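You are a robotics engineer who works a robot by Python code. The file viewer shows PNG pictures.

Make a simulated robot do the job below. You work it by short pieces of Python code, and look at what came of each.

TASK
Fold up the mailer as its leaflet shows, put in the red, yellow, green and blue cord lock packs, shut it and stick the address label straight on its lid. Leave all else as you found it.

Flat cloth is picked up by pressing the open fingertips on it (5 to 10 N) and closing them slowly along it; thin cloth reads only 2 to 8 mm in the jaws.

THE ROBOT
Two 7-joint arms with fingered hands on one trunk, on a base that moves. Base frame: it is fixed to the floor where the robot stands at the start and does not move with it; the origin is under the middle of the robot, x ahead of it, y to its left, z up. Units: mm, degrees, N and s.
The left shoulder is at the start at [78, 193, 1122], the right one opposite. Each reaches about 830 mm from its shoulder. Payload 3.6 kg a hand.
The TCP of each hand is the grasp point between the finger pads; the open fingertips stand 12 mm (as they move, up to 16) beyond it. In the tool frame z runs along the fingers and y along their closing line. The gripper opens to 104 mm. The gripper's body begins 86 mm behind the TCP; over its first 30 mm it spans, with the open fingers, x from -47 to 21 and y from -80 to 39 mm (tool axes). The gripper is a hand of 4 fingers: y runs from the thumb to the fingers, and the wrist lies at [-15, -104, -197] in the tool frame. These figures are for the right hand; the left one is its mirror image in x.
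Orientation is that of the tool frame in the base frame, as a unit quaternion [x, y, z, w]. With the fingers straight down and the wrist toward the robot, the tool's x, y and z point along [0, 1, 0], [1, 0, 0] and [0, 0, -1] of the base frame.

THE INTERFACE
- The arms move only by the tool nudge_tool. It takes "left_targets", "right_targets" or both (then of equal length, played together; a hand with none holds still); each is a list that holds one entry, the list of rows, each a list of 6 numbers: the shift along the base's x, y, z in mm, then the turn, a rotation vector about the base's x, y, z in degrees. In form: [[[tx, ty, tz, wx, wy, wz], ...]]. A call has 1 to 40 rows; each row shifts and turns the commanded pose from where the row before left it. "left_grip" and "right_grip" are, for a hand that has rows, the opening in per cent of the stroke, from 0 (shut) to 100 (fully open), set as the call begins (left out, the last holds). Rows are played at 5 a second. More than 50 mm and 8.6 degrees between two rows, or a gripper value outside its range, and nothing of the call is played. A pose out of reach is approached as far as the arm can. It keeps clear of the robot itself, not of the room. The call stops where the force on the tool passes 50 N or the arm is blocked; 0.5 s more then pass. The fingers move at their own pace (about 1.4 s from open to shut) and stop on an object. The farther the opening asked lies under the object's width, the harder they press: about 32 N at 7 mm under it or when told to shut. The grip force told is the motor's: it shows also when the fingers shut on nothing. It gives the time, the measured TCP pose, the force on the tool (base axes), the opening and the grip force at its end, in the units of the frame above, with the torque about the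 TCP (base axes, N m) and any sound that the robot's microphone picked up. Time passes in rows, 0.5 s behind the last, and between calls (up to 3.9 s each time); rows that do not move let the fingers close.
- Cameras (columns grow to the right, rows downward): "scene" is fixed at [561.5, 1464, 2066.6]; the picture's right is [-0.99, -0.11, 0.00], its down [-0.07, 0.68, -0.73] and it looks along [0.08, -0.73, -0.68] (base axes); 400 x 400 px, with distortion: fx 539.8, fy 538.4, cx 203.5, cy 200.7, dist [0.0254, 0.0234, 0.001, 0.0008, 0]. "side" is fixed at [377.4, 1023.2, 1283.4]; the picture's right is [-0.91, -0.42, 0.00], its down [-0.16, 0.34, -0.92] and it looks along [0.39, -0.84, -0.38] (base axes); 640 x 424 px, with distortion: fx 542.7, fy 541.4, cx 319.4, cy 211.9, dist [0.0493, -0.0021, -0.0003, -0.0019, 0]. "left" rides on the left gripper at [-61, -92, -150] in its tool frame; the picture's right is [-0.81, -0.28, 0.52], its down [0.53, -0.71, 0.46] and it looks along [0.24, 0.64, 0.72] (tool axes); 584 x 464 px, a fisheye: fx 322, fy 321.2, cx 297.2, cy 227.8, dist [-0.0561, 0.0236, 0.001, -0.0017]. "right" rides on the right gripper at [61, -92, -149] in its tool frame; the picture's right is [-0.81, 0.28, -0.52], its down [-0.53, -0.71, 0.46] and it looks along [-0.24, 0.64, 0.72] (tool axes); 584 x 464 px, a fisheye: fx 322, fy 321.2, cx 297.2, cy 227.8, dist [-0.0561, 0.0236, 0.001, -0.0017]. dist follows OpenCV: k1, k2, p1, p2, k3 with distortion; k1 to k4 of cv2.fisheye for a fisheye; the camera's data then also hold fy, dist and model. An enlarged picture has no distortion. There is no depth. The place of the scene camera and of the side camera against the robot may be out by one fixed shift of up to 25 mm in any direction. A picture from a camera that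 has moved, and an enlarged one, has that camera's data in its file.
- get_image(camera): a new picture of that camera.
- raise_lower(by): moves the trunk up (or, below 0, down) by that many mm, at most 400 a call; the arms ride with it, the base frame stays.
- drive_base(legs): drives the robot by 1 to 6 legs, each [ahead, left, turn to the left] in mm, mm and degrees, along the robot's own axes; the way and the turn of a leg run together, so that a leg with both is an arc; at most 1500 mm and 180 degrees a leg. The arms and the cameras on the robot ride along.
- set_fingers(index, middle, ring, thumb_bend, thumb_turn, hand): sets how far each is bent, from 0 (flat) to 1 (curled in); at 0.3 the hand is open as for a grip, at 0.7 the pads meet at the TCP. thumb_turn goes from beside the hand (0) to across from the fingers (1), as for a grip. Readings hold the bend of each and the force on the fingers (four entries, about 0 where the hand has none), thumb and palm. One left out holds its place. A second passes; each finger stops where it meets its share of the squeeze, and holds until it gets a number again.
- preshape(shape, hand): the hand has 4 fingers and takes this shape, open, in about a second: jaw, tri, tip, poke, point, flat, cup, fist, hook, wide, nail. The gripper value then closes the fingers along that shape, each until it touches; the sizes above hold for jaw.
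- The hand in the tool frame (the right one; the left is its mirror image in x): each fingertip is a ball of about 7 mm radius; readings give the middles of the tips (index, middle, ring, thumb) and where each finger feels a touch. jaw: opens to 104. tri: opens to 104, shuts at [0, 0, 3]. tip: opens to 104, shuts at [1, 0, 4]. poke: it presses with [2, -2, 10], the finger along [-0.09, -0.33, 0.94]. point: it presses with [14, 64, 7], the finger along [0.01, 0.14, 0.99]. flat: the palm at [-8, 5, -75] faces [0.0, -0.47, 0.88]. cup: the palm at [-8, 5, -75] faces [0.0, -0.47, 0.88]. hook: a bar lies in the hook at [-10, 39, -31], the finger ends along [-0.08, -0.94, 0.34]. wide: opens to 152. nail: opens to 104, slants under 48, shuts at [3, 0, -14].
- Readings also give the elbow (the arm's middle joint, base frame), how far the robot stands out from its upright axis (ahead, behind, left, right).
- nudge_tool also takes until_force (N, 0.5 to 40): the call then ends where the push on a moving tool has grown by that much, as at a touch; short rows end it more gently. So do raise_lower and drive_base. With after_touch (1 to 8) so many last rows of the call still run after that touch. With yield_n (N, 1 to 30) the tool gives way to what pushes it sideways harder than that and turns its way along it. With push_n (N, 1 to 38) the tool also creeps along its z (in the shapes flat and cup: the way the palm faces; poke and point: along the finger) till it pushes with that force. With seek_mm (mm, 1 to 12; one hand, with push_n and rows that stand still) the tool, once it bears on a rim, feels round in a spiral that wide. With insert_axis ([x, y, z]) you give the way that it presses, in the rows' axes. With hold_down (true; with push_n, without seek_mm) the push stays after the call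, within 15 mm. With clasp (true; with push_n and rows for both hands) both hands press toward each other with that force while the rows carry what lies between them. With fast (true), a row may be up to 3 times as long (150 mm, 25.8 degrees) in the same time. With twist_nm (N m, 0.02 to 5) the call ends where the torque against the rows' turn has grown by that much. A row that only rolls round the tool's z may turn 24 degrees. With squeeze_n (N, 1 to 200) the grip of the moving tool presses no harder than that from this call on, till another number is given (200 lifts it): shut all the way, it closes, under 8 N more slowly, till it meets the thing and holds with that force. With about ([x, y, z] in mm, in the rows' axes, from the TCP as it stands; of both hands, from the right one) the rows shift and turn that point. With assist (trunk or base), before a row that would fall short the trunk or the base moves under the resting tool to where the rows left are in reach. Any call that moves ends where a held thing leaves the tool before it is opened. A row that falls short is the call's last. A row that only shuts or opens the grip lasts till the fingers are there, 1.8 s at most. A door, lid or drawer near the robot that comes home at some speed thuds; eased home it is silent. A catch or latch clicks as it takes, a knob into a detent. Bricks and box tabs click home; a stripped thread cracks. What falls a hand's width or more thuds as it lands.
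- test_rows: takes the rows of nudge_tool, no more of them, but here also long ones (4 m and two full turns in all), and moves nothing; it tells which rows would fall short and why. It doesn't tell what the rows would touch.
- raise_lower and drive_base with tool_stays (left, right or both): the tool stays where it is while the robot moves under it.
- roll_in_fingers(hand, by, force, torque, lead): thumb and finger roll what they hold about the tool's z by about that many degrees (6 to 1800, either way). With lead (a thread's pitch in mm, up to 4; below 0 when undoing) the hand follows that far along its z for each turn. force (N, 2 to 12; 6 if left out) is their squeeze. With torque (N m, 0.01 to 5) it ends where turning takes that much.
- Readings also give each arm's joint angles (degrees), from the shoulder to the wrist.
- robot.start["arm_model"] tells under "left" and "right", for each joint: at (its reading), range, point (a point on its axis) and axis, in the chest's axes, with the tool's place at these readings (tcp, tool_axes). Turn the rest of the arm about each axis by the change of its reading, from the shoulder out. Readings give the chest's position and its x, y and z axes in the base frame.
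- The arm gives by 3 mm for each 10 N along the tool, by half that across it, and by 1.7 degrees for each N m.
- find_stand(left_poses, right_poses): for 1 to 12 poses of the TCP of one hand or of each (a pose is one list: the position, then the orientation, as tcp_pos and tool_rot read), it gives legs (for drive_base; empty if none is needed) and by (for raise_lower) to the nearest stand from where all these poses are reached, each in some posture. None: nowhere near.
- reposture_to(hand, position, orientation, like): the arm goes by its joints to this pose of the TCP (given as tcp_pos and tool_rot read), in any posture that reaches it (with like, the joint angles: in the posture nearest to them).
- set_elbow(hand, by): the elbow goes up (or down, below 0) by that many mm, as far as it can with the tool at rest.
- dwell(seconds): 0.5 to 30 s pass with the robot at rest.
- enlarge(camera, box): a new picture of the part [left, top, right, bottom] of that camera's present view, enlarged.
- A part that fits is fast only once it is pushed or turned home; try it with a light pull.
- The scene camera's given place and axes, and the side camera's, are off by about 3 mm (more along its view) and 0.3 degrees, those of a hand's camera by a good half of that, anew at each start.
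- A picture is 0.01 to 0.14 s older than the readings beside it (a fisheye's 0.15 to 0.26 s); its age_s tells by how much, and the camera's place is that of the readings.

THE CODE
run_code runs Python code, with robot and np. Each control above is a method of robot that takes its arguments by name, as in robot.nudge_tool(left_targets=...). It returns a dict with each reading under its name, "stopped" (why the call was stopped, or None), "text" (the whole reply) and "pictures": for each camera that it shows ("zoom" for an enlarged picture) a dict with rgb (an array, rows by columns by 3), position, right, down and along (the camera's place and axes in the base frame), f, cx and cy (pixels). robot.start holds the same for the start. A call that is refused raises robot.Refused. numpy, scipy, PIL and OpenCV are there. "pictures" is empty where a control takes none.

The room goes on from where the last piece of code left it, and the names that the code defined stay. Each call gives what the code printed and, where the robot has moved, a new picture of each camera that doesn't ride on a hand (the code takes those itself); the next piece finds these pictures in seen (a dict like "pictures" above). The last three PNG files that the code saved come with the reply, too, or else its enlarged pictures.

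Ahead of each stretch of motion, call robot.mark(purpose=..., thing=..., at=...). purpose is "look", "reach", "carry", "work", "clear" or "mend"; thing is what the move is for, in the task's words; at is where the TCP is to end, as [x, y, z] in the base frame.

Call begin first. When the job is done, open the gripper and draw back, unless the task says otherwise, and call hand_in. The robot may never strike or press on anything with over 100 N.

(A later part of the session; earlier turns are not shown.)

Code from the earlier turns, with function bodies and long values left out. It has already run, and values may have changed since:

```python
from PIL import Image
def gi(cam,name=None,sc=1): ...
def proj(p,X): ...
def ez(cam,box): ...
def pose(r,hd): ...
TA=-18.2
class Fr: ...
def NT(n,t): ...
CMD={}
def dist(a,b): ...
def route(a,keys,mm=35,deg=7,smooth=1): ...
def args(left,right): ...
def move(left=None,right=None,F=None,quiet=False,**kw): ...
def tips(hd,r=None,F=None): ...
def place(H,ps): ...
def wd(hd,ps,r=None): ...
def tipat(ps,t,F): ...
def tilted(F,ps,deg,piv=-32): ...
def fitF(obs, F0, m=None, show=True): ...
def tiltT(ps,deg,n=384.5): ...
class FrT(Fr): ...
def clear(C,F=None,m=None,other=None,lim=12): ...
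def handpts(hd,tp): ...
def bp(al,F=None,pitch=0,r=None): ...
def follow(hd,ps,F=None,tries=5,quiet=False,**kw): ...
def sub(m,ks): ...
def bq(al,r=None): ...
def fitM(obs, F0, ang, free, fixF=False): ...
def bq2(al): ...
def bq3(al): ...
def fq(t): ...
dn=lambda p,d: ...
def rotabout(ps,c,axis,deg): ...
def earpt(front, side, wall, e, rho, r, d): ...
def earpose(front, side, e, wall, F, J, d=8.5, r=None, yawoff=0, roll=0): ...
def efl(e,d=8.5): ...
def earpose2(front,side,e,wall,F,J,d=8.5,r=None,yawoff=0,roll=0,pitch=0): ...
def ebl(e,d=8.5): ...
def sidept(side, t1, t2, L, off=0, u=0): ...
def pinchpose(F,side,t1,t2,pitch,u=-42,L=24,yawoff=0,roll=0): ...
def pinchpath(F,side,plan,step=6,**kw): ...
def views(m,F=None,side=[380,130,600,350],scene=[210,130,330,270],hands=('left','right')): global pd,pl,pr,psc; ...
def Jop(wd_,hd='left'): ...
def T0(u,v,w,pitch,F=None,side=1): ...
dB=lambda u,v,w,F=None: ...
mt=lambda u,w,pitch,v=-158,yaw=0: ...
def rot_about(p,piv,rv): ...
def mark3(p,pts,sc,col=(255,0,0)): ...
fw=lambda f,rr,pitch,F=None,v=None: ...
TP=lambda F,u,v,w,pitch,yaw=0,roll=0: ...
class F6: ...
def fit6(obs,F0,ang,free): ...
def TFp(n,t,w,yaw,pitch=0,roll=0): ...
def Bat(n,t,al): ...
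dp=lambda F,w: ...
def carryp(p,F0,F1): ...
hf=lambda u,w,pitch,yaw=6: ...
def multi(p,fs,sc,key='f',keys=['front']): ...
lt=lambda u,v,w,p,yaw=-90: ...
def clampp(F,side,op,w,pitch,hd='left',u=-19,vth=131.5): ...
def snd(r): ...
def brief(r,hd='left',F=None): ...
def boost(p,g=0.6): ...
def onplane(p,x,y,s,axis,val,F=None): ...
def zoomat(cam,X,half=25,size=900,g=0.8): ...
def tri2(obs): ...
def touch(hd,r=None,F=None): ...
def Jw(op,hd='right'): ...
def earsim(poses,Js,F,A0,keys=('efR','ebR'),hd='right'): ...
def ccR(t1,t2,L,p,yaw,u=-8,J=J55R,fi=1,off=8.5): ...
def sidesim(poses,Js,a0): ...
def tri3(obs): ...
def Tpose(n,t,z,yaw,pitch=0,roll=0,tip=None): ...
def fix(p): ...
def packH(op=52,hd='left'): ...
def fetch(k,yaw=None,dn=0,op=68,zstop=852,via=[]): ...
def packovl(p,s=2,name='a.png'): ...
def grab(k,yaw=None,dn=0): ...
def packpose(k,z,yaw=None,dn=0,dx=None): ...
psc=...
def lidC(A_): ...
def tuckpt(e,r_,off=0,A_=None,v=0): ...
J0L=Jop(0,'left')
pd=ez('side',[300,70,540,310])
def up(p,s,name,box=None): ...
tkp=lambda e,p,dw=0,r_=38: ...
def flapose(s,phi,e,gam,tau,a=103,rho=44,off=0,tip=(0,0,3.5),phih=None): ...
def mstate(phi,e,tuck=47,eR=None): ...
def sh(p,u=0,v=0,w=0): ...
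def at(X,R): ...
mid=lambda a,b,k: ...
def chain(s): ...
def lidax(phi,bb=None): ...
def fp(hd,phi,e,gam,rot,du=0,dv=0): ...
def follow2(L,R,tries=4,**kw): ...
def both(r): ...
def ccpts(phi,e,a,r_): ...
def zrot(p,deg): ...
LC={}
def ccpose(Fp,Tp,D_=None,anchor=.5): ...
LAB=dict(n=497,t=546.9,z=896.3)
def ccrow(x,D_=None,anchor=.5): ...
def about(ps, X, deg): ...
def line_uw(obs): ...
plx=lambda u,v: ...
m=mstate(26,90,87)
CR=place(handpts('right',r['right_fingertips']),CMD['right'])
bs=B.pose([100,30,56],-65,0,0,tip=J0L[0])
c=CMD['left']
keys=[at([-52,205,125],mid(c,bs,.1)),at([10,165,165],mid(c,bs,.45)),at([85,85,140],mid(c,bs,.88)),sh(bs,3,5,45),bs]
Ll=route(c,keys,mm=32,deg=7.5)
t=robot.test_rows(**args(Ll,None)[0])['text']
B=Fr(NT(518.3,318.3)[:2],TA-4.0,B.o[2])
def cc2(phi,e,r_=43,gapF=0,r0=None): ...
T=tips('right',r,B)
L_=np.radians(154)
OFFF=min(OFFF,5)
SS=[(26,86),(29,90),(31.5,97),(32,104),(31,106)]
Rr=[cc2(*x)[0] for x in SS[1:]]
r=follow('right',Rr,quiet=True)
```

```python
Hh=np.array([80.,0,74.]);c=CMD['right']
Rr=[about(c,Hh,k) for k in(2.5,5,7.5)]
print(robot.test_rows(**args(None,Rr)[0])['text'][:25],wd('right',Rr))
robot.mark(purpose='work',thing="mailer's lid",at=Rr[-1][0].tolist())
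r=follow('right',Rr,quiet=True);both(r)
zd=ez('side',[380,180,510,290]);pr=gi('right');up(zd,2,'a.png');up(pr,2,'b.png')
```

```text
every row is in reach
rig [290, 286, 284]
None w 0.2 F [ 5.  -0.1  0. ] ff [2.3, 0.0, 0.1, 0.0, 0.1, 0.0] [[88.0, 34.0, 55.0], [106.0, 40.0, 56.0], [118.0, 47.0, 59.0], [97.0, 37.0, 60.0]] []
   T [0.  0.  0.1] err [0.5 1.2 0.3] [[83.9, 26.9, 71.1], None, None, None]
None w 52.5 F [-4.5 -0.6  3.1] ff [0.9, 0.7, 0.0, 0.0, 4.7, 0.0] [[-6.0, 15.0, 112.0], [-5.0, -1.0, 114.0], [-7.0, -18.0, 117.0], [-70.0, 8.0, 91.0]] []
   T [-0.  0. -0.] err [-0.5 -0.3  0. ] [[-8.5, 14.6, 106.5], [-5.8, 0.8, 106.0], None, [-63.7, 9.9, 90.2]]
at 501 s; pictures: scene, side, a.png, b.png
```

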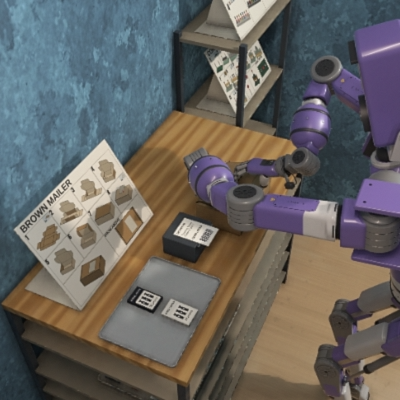

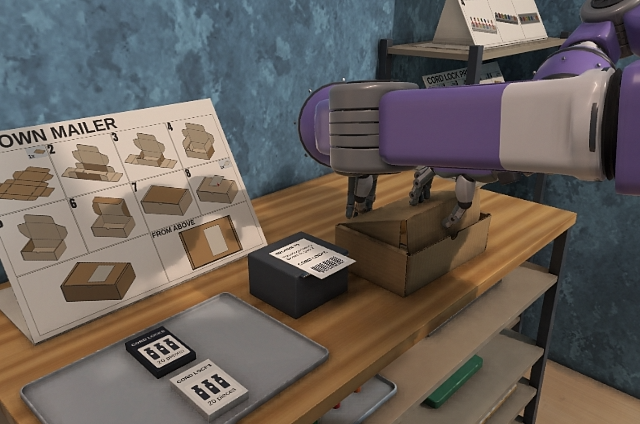

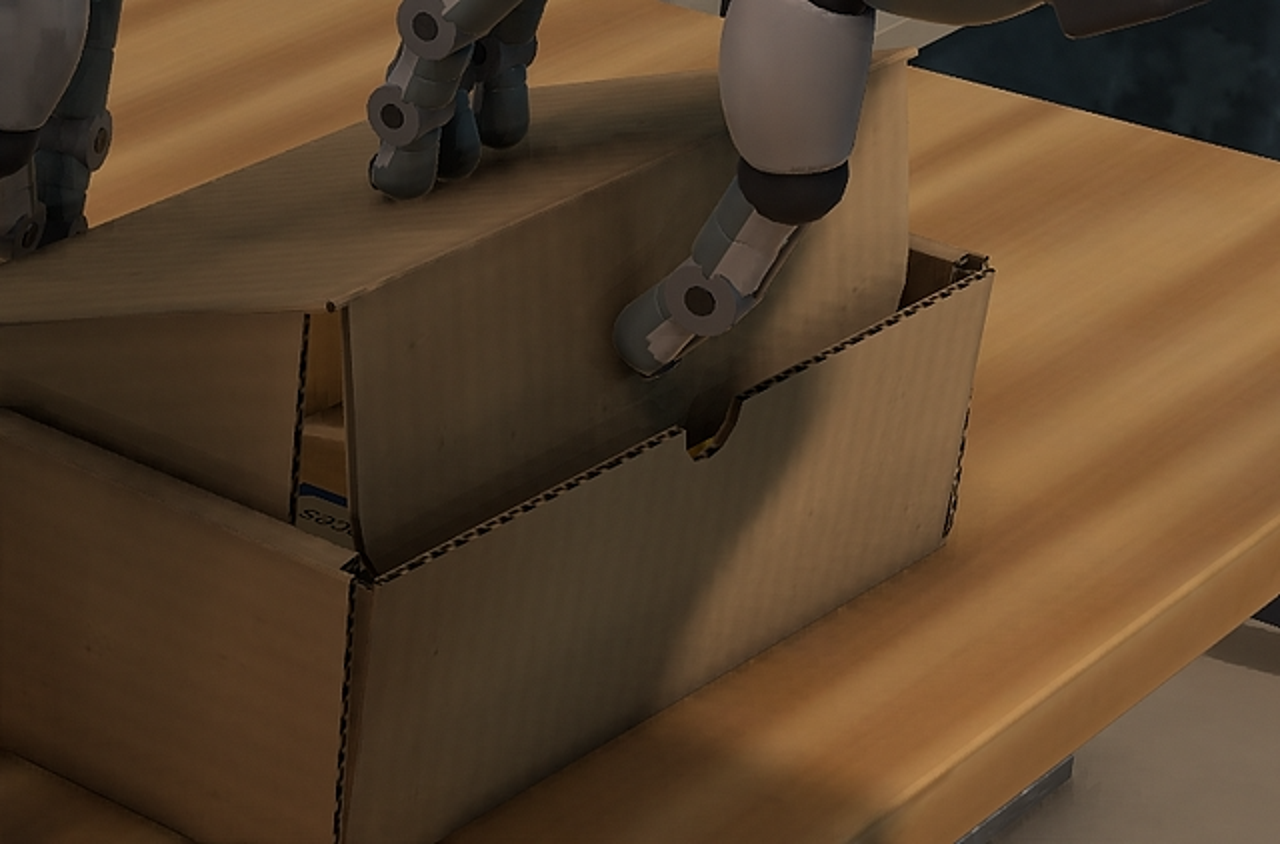

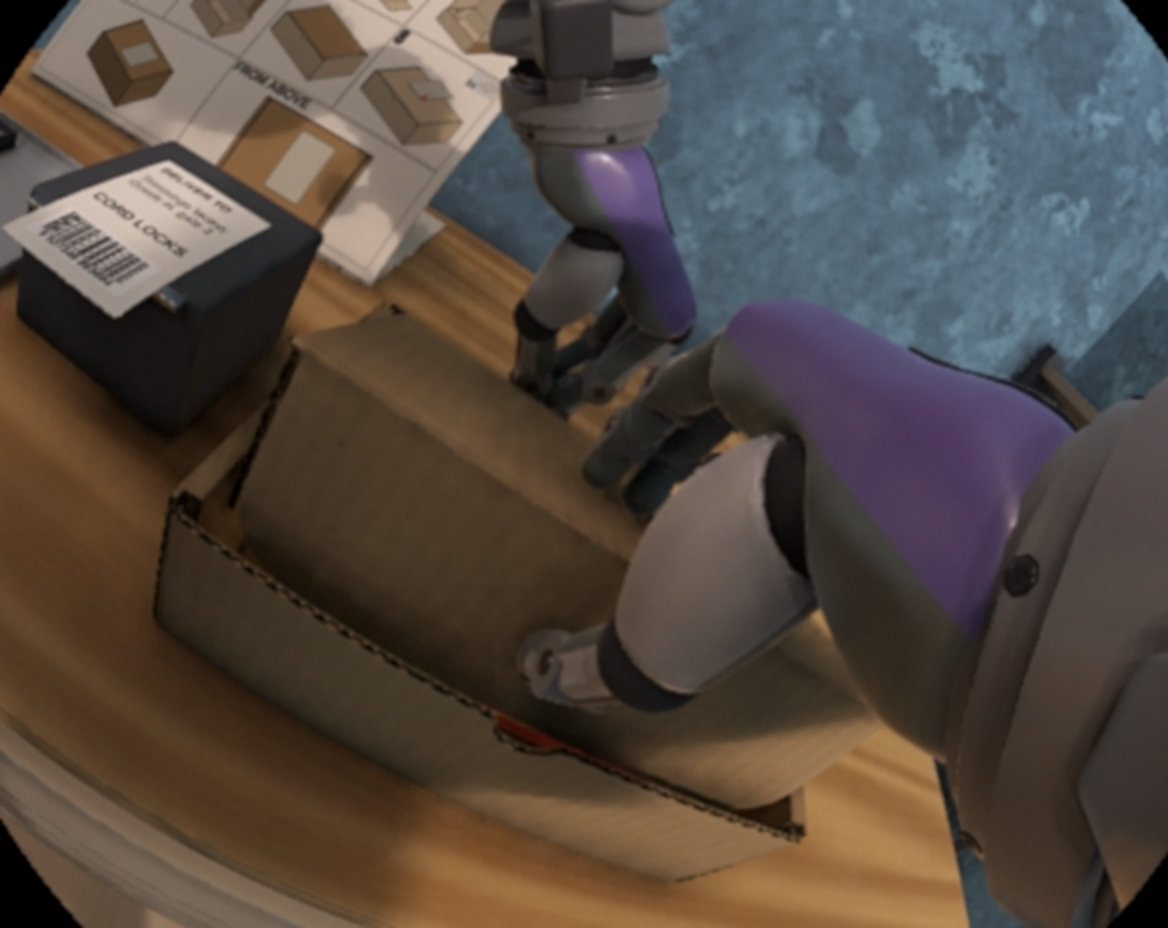

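```python
c=CMD['right'];Ft=np.array([-5.5,0,113.])
Rr=[about(about(c,Ft,-k1_),Hh,k2_) for k1_,k2_ in((3,0),(9,3.5),(16,8),(23,12.5),(29,16.5),(33,19.5),(35,21.5))]
for p in Rr:print(B.inv(p[0]+p[1].apply([[-3,45,3.5],[0,-47,3]])).round(0).tolist(),wd('right',[p]))
print(robot.test_rows(**args(None,Rr)[0])['text'][:25])
r=follow('right',Rr,quiet=True,right_grip=51,squeeze_n=200);both(r)
zd=ez('side',[325,190,505,305]);pr=gi('right');pl=gi('left');up(zd,2,'a.png');up(pr,2,'b.png');up(pl,2,'c.png')
```

```text
[[-3.0, 7.0, 114.0], [-92.0, 6.0, 89.0]] [287]
[[-6.0, 7.0, 109.0], [-95.0, 6.0, 87.0]] [289]
[[-8.0, 7.0, 101.0], [-98.0, 6.0, 84.0]] [293]
[[-10.0, 7.0, 94.0], [-101.0, 6.0, 81.0]] [298]
[[-11.0, 7.0, 88.0], [-102.0, 6.0, 77.0]] [303]
[[-11.0, 7.0, 83.0], [-103.0, 6.0, 74.0]] [306]
[[-12.0, 7.0, 79.0], [-103.0, 6.0, 71.0]] [306]
every row is in reach
rig
None w 0.2 F [ 1.1  0.5 -0.8] ff [0.3, 0.0, 0.0, 0.0, 0.0, 0.1] [[86.0, 35.0, 56.0], [104.0, 40.0, 56.0], [117.0, 47.0, 59.0], [95.0, 37.0, 60.0]] []
   T [0.  0.  0.1] err [2.  1.4 0.8] [[82.8, 27.8, 71.6], None, None, None]
None w 83.7 F [1.5 0.7 2.8] ff [0.1, 4.0, 0.1, 0.1, 0.0, 0.0] [[-0.0, 15.0, 82.0], [2.0, -2.0, 82.0], [-8.0, -18.0, 84.0], [-101.0, 6.0, 70.0]] []
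   T [-0.  -0.2  0.1] err [-2.7  0.4 -0.2] [None, [6.6, -0.5, 74.2], None, None]
at 503 s; pictures: scene, side, a.png, b.png, c.png
```

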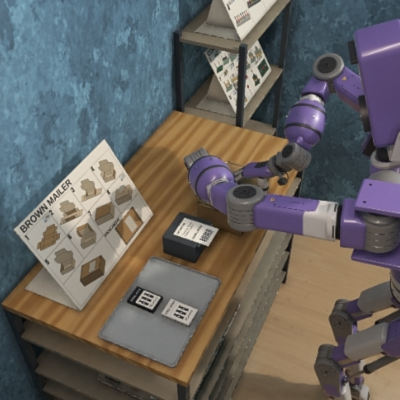

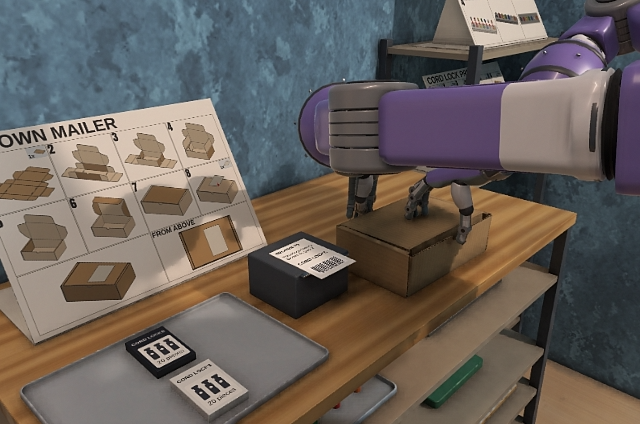

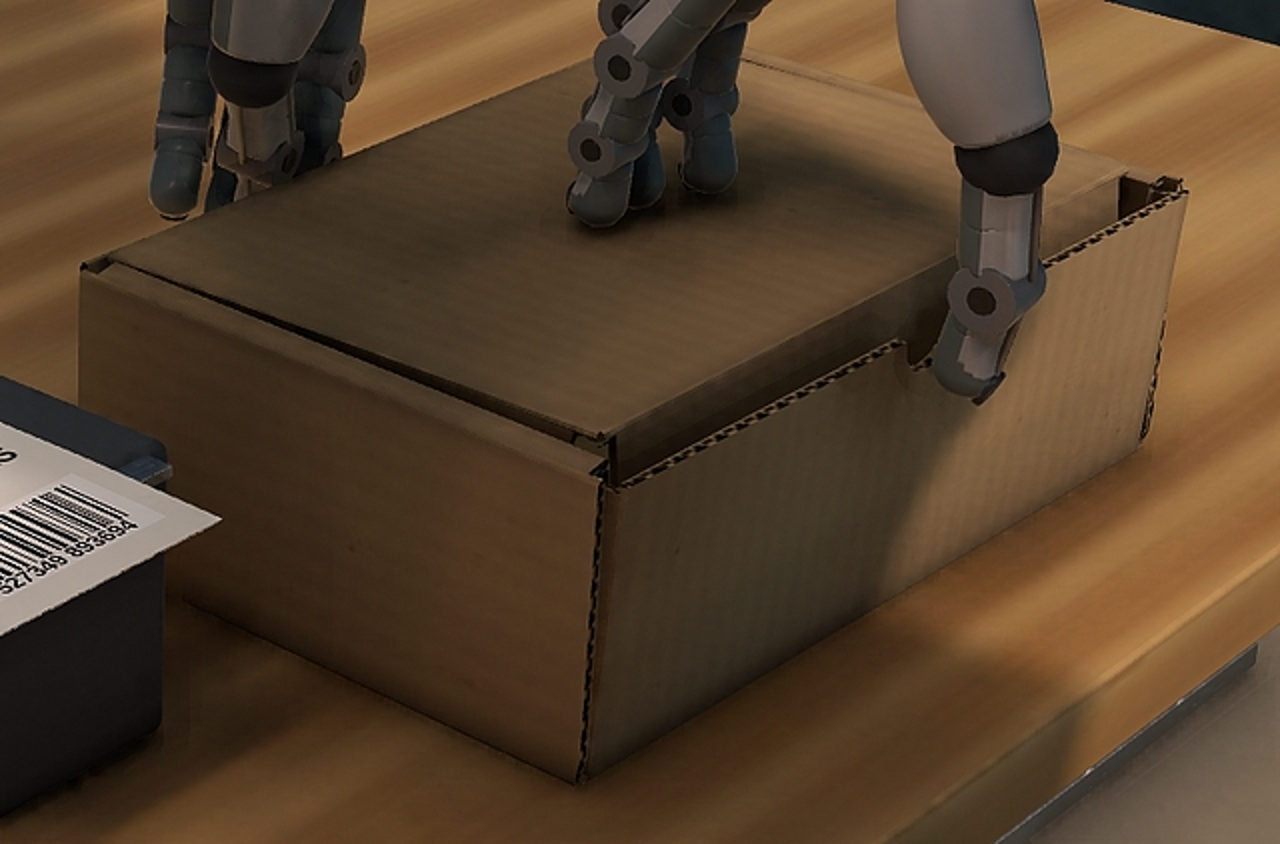

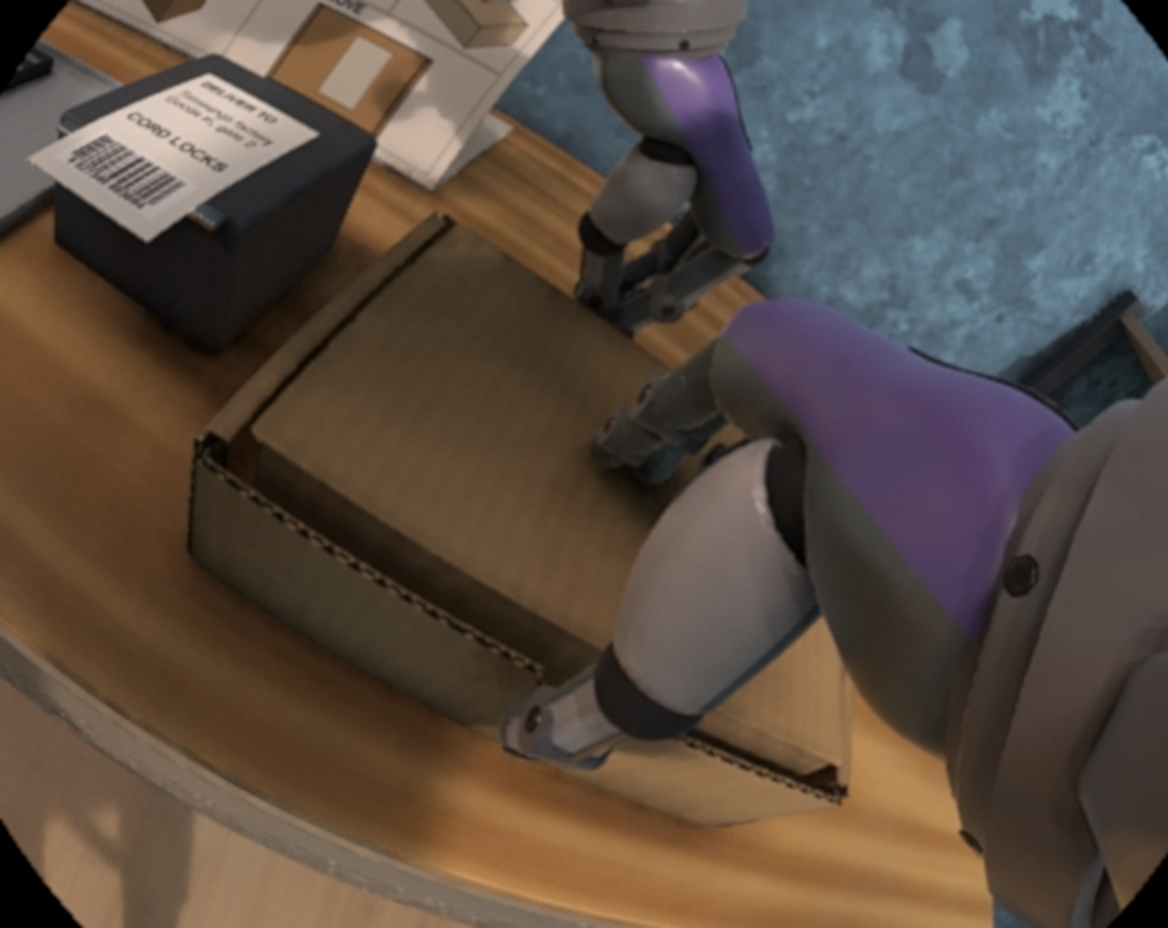

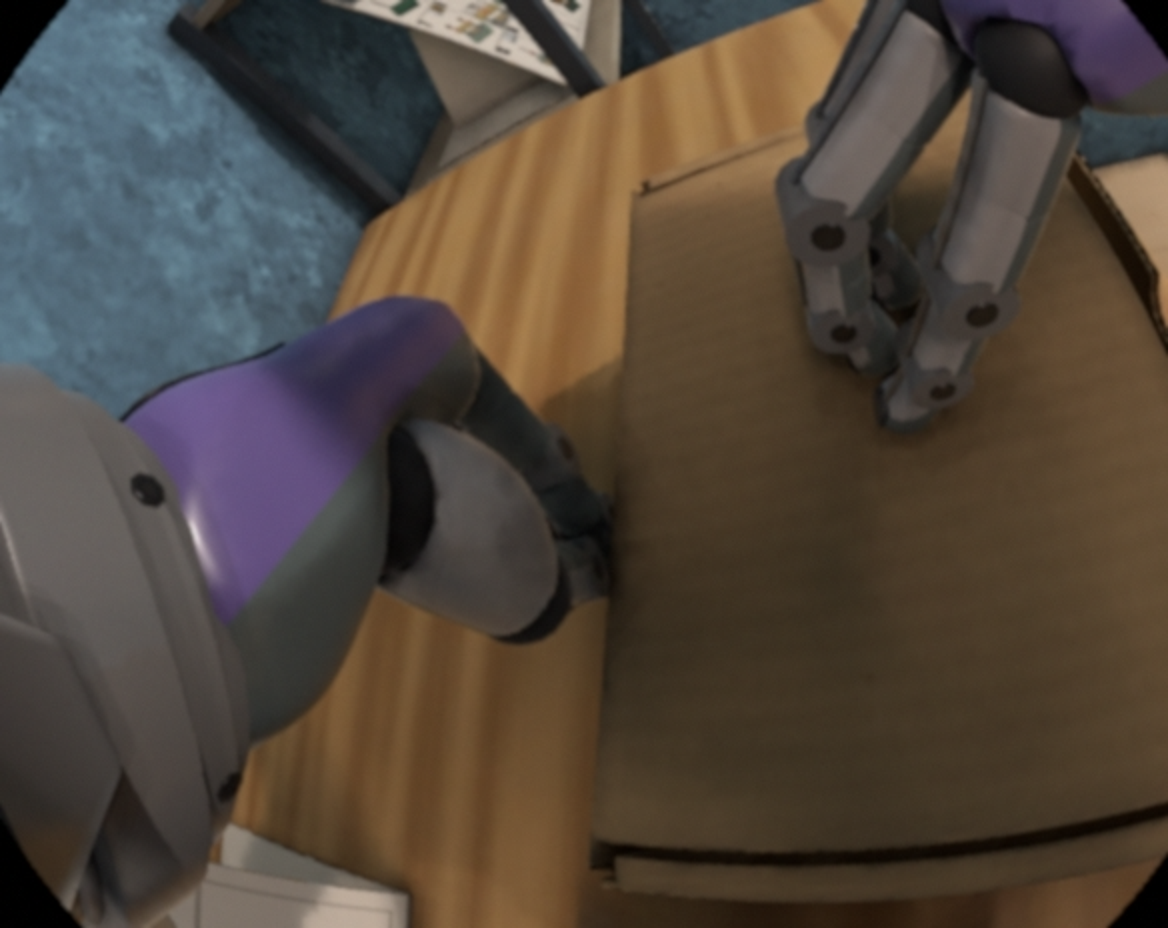

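```python
c=CMD['right']
r=follow('right',[sh(c,0,0,-k) for k in(3,6,9)],quiet=True,until_force=9);both(r)
zd=ez('side',[325,190,505,305]);up(zd,2,'a.png')
```

```text
stopped in row 3 (right hand): the force on the tool changed by as much as was asked; the commanded pose now lies on the row's line, as far along as the tool got w 0.2 F [-0.3 -0.4 -0.3] ff [0.2, 0.1, 0.0, 0.0, 0.0, 0.0] [[86.0, 35.0, 56.0], [104.0, 40.0, 56.0], [117.0, 47.0, 59.0], [95.0, 37.0, 60.0]] []
   T [-0.  0. -0.] err [2.1 1.5 0.6] None
stopped in row 3 (right hand): the force on the tool changed by as much as was asked; the commanded pose now lies on the row's line, as far along as the tool got w 78.1 F [-0.1  0.5  5.3] ff [0.0, 4.6, 0.0, 0.1, 0.0, 0.0] [[-6.0, 15.0, 80.0], [-3.0, -1.0, 81.0], [-6.0, -18.0, 84.0], [-98.0, 6.0, 70.0]] []
   T [-0.  -0.2 -0. ] err [0. 0. 0.] [None, [-0.5, 0.2, 72.7], None, None]
at 505 s; pictures: scene, side, a.png
```

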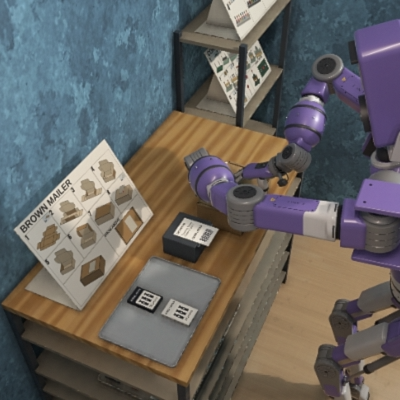

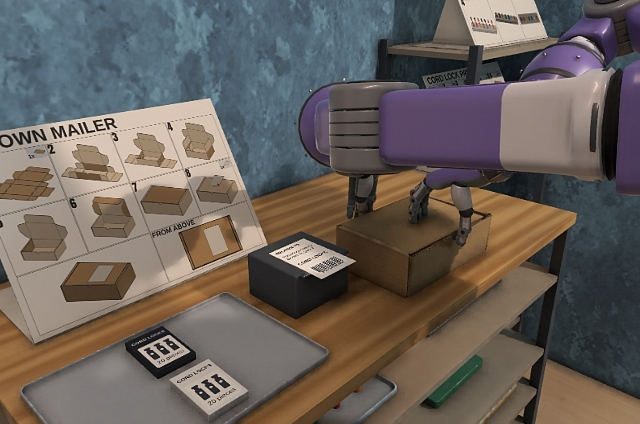

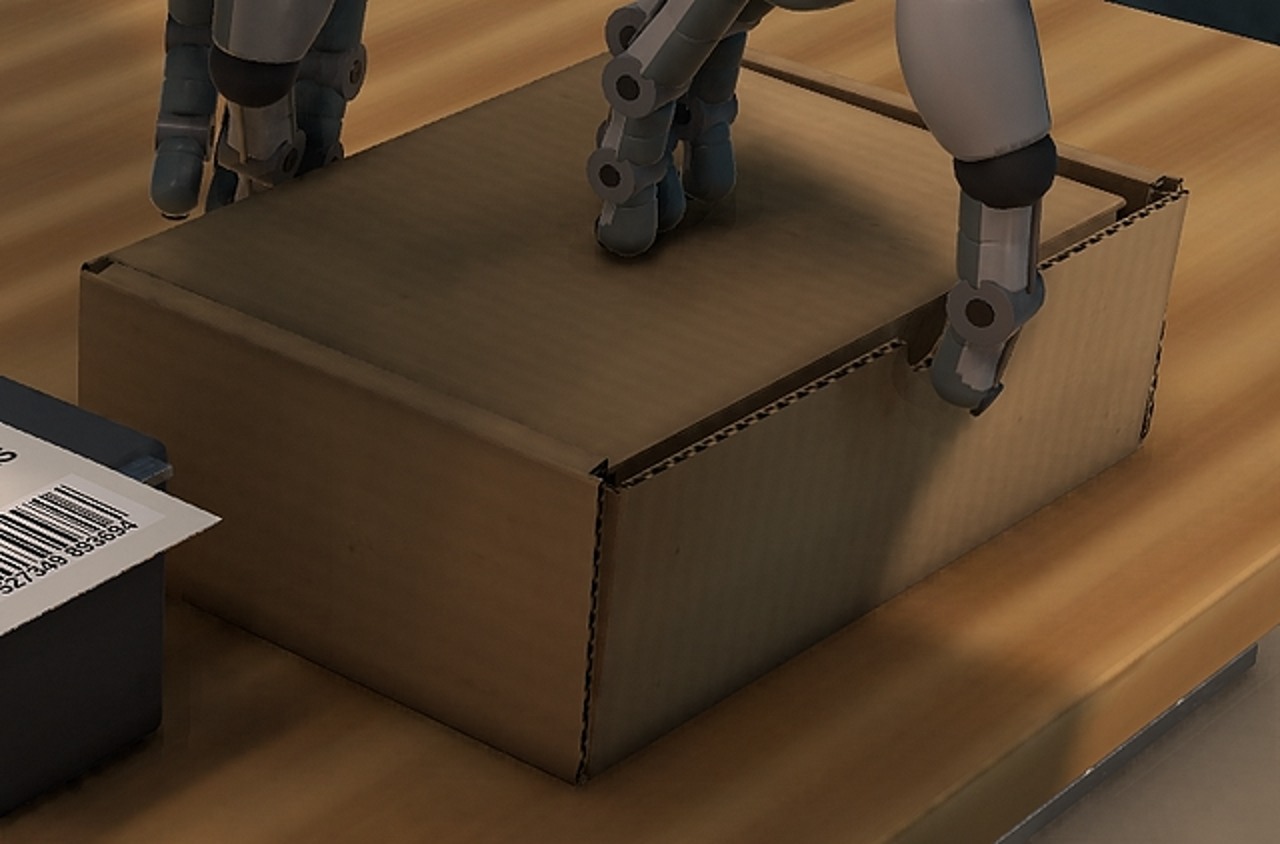

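```python
z1=ez('side',[140,205,255,290]);z2=ez('side',[50,245,145,312]);z3=ez('side',[185,160,245,215])
up(z1,2,'a.png');im=Image.new('RGB',(1280,422));im.paste(Image.fromarray(z2['rgb']),(0,0));im.paste(Image.fromarray(z3['rgb']),(640,0));im.save('b.png')
```

```text
at 505 s; pictures: a.png, b.png
```

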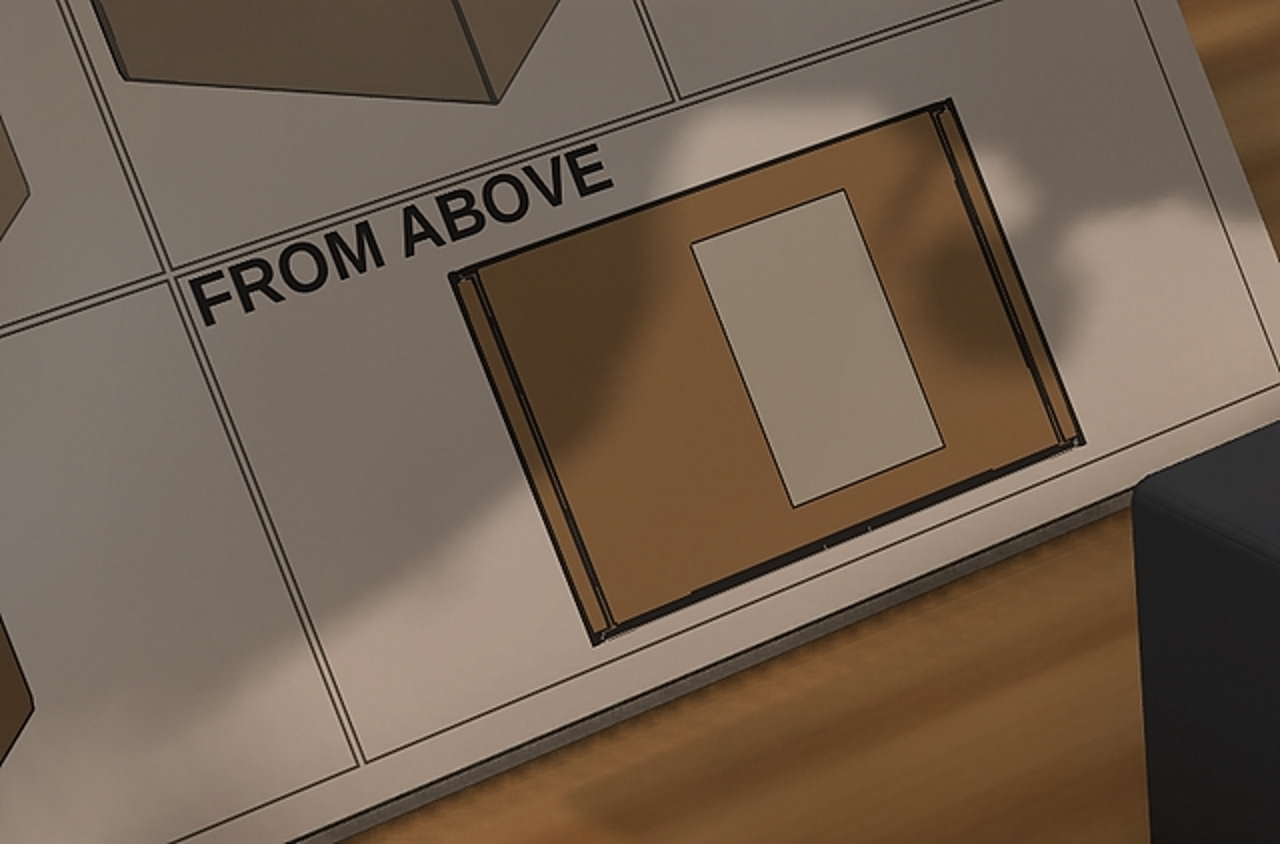

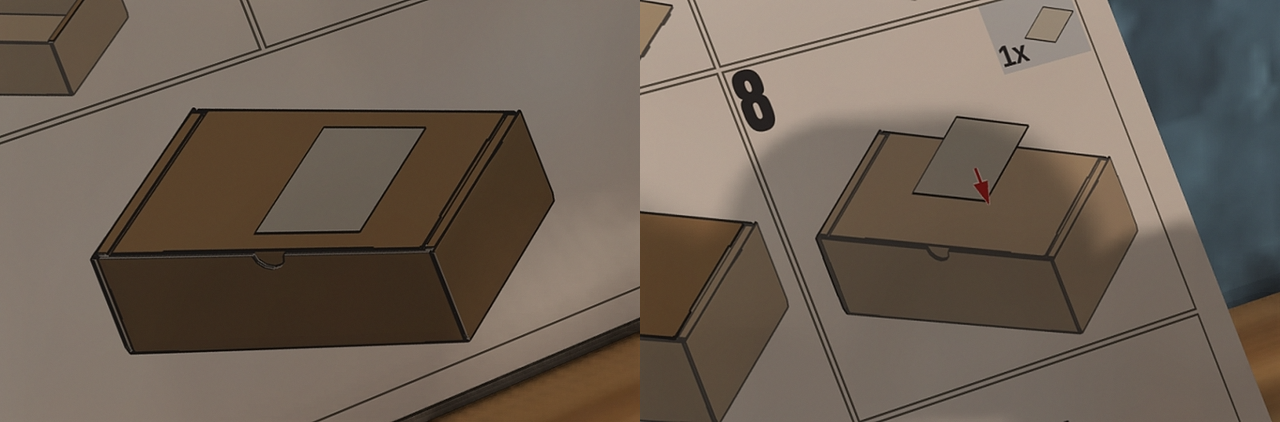

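```python
import cv2
Hm=cv2.getPerspectiveTransform(np.float32([(449,273),(951,98),(1085,442),(595,645)]),np.float32([(78.5,123.5),(78.5,-123.5),(-78.5,-123.5),(-78.5,123.5)]))
q=cv2.perspectiveTransform(np.float32([[(691,245),(845,189),(945,446),(794,507)]]),Hm)[0];print(q.round(1),q.mean(0))
# next moves
c=CMD['left'];labpre=Tpose(478,LAB['t']-1,903,0,70,0,[0,0,3.5])
keys=[sh(c,6,5,45),at([80,85,140],mid(c,labpre,.12)),at([5,165,165],mid(c,labpre,.55)),at([-62,208,128],mid(c,labpre,.9)),Tpose(458,LAB['t']-3,912,0,70,0,[0,0,3.5]),labpre]
Ll=route(c,keys,mm=32,deg=7.5)
c=CMD['right'];JS=np.array([[6,7,4],[-11,7,4],[-27,8,0],[0,-8,3.]])
wait=B.pose([38,-45,150],68,8,0,tip=[0,0,4])
Rr=route(c,[sh(c,0,0,22),at([-25,-25,135],mid(c,wait,.35)),wait],mm=25,deg=6)
k,Ll,Rr=args(Ll,Rr);m=mstate(-1,90,88)
for i,(a,b_) in enumerate(zip(Ll,Rr)):
    CL=place(handpts('left',Jop(min(46,15*(i+1)),'left')),a);CR=place(handpts('right',Jop(78,'right')),b_);print(i,B.inv(a[0]).round(0),clear(CL,B,m,CR,lim=15),clear(CR,B,m,None,lim=10),wd('left',[a]),wd('right',[b_]))
print(robot.test_rows(**k)['text'][:100])
```

```text
[[ 56.9  18.8]
 [ 57.3 -58.5]
 [-57.7 -58.3]
 [-57.6  18.6]] [ -0.3 -19.9]
0 [96. 42. 82.] ['back:thumbD 2', 'lid:thumbD 2'] ['front:thumbD 8'] [561] [303]
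1 [ 96.  49. 104.] [] [] [551] [301]
2 [ 90.  65. 122.] [] [] [526] [300]
3 [ 79.  83. 137.] [] [] [491] [303]
4 [ 67.  98. 144.] [] [] [457] [306]
5 [ 55. 112. 148.] [] [] [423] [312]
6 [ 43. 125. 152.] [] [] [392] [320]
7 [ 30. 138. 157.] [] [] [364] [329]
8 [ 17. 152. 161.] [] [] [339] [339]
9 [  5. 164. 162.] [] [] [318] [350]
10 [ -8. 174. 158.] [] [] [305] [362]
11 [-22. 182. 150.] [] [] [299] [374]
12 [-35. 191. 143.] [] [] [298] [387]
13 [-49. 199. 135.] [] [] [304] [400]
14 [-61. 207. 125.] [] [] [316] [414]
15 [-71. 214. 109.] [] [] [336] [428]
16 [-72. 220.  92.] [] [] [358] [442]
17 [-59. 224.  80.] [] [] [377] [456]
every row is in reach
left fingertips at the last pose, as now bent (base frame): [[620.0, 363.0, 90
at 505 s; pictures: scene, side
```

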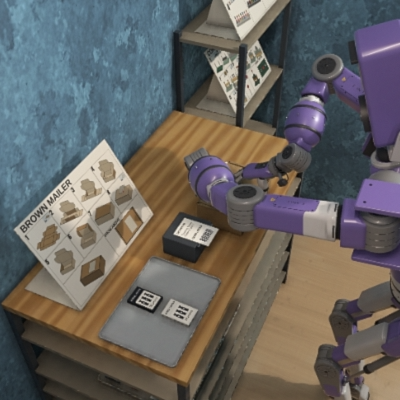

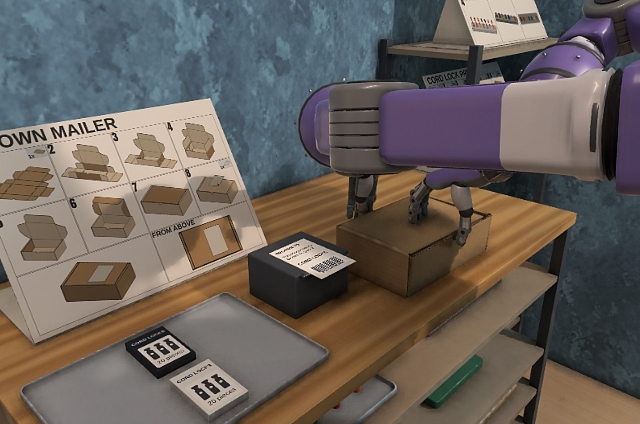

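```python
PL_=74
labpre=Tpose(482,LAB['t']-1,900,0,PL_,0,[0,0,3.5])
cl=CMD['left'];cr=CMD['right']
robot.mark(purpose='clear',thing="mailer",at=sh(cl,6,5,48)[0].tolist())
r=move(left=[sh(cl,4,1,20),sh(cl,5,5,48)],right=[sh(cr,-1,0,14),sh(cr,0,-2,34)],quiet=True);both(r)
c=CMD['left']
keys=[at([80,85,140],mid(c,labpre,.12)),at([5,165,165],mid(c,labpre,.55)),at([-62,208,128],mid(c,labpre,.9)),Tpose(460,LAB['t']-3,910,0,PL_,0,[0,0,3.5]),labpre]
Ll=route(c,keys,mm=32,deg=7.5)
c=CMD['right'];Rr=route(c,[at([-20,-25,138],mid(c,wait,.4)),wait],mm=25,deg=6)
k,Ll,Rr=args(Ll,Rr);t=robot.test_rows(**k)['text'];print(t[:25])
bad=[]
for i,(a,b_) in enumerate(zip(Ll,Rr)):
    CL=place(handpts('left',Jop(min(40,15*(i+1)),'left')),a);CR=place(handpts('right',Jop(max(0,78-20*i),'right')),b_);cc=clear(CL,B,m,CR,lim=10)+clear(CR,B,m,None,lim=10)
    if cc:bad.append((i,cc))
print(bad)
if t.startswith('every') and r['stopped'] is None and len(bad)<=1:
    robot.mark(purpose='reach',thing="address label",at=labpre[0].tolist())
    r=move(left=Ll+[labpre],right=Rr+[Rr[-1]],left_grip=38,right_grip=0,quiet=True);both(r)
views(m,B,scene=[170,140,300,270],side=[260,170,500,320])
```

```text
None w 0.2 F [-0.   0.1  0.2] ff [0.0, 0.0, 0.1, 0.0, 0.0, 0.1] [[91.0, 40.0, 105.0], [109.0, 45.0, 105.0], [122.0, 52.0, 108.0], [100.0, 42.0, 109.0]] []
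   T [-0. -0.  0.] err [ 1.8  1.2 -0.4] None
None w 76.7 F [ 0.1 -0.7  0.1] ff [0.0, 0.1, 0.1, 0.0, 0.0, 0.0] [[-10.0, 14.0, 110.0], [-7.0, -3.0, 110.0], [-10.0, -18.0, 114.0], [-102.0, 5.0, 102.0]] []
   T [-0.  0.  0.] err [ 3.7 -1.6  3.1] None
every row is in reach
lef
[]
None w 39.5 F [-0.1  0.2  0.1] ff [0.0, 0.0, 0.0, 0.0, 0.0, 0.0] [[-46.0, 218.0, 101.0], [-48.0, 235.0, 102.0], [-52.0, 251.0, 103.0], [-62.0, 224.0, 48.0]] []
   T [-0.  0.  0.] err [2.5 0.5 0.4] None
None w 0.0 F [-0.3 -0.7  0.4] ff [0.0, 0.1, 0.1, 0.0, 0.1, 0.0] [[30.0, -40.0, 149.0], [44.0, -48.0, 150.0], [61.0, -52.0, 153.0], [36.0, -45.0, 152.0]] []
   T [-0. -0. -0.] err [ 2.6 -0.1  1.6] None
at 510 s; pictures: scene, side, a.png, b.png, c.png
```

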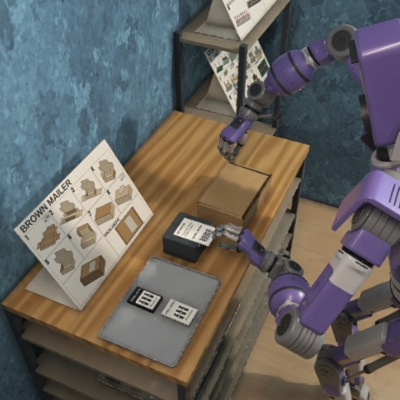

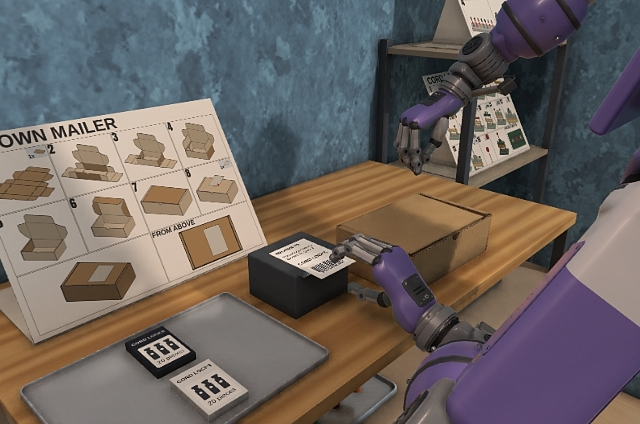

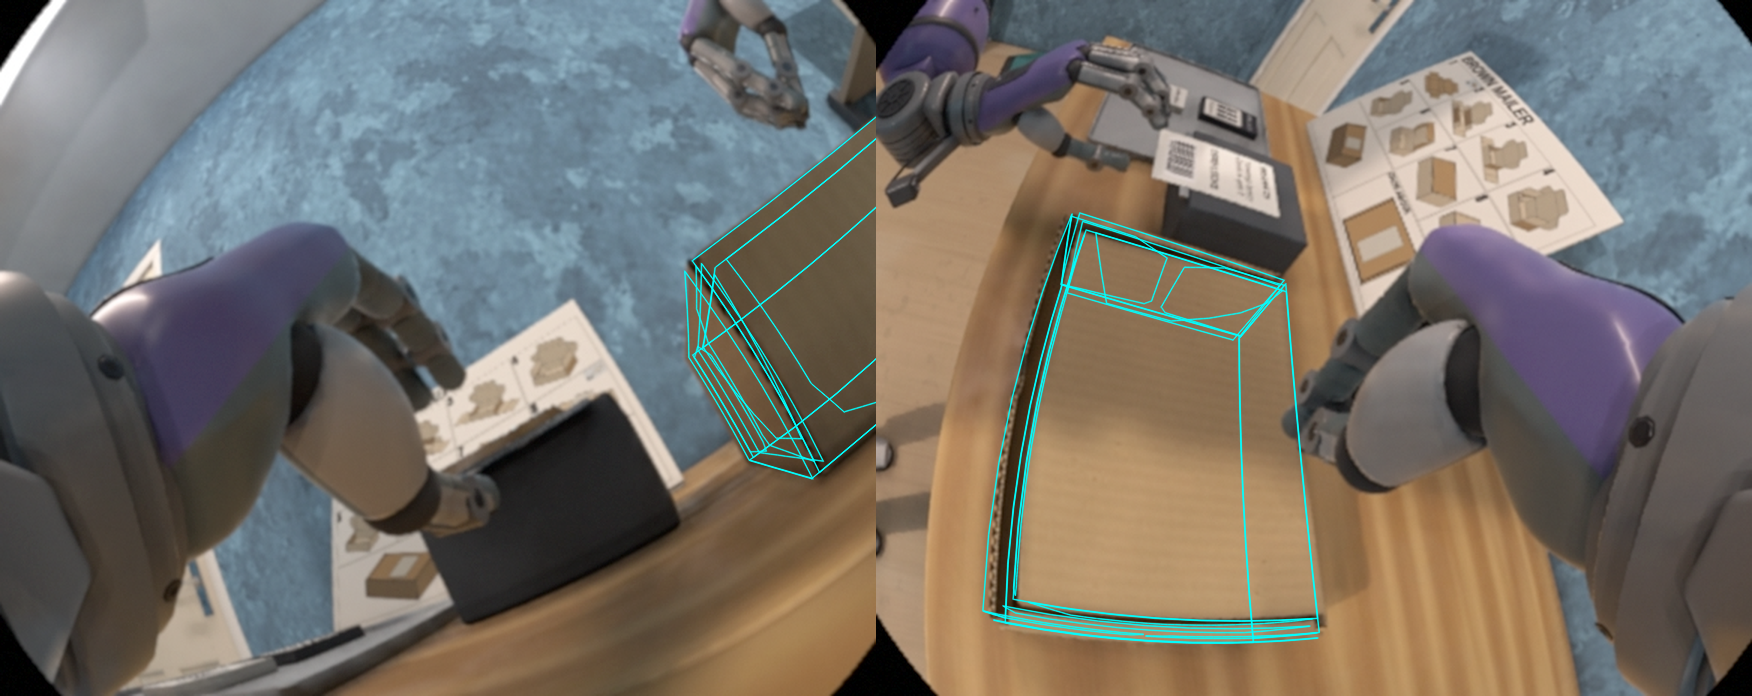

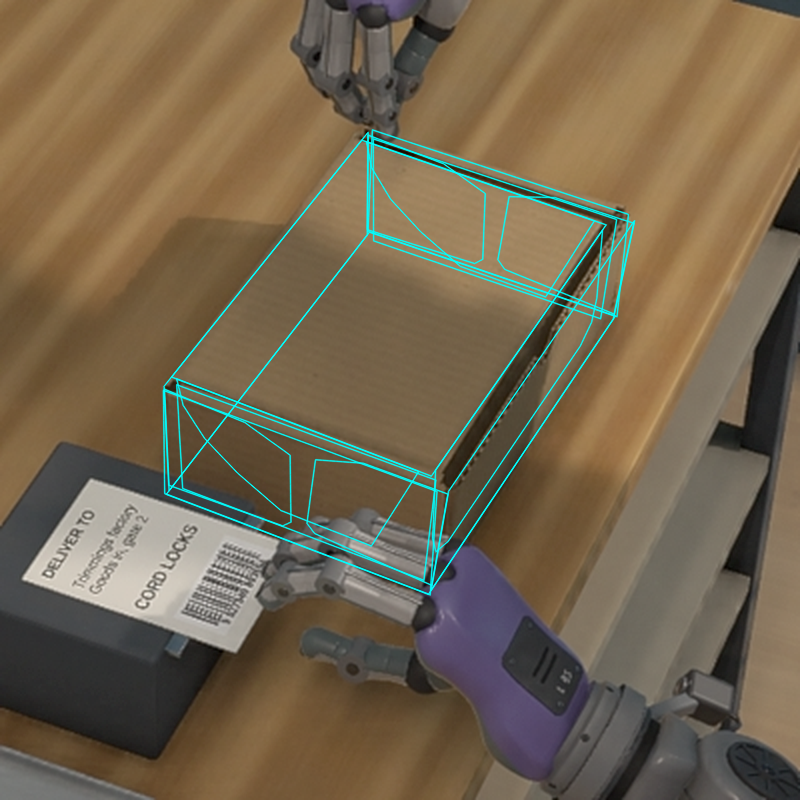

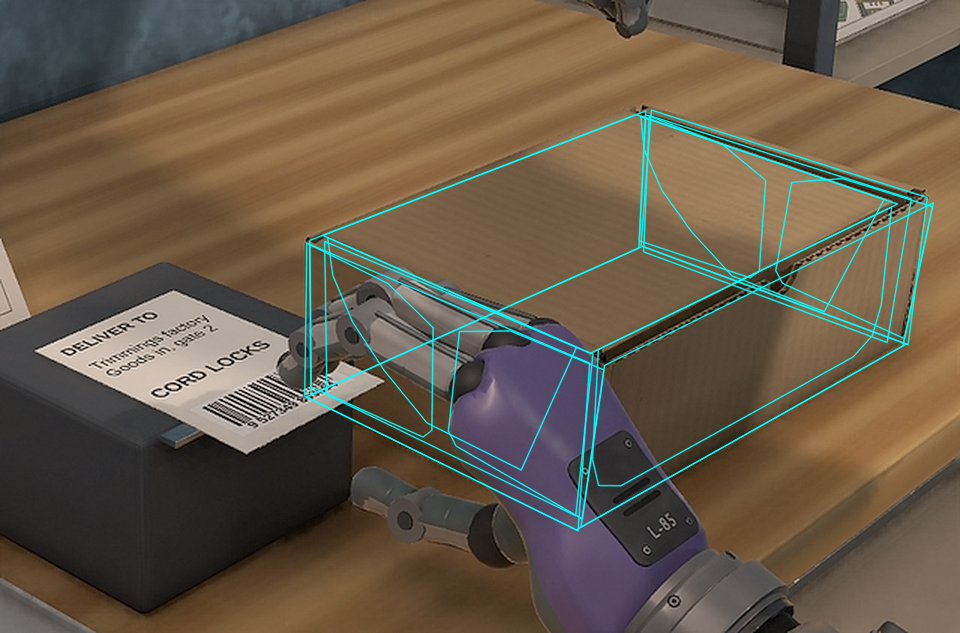

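```python
up(psc,3,'a.png');up(pd,2,'b.png')
zl=ez('left',[260,220,440,360]);zr=ez('right',[100,20,290,170])
im=Image.new('RGB',(1752,876));im.paste(Image.fromarray(zl['rgb']).resize((876,int(zl['rgb'].shape[0]*1.5))),(0,0));im.paste(Image.fromarray(zr['rgb']).resize((876,int(zr['rgb'].shape[0]*1.5))),(876,0))
from PIL import ImageDraw
d=ImageDraw.Draw(im)
for p,off in((zl,0),(zr,876)):
    for k_ in LC:
        u,v=np.array(proj(p,np.array([LC[k_]]))).ravel()[:2];u=(u+.5)*1.5+off;v=(v+.5)*1.5;d.ellipse([u-4,v-4,u+4,v+4],outline='red')
im.save('c.png');print(zl['rgb'].shape)
```

```text
(584, 584, 3)
at 510 s; pictures: a.png, b.png, c.png
```

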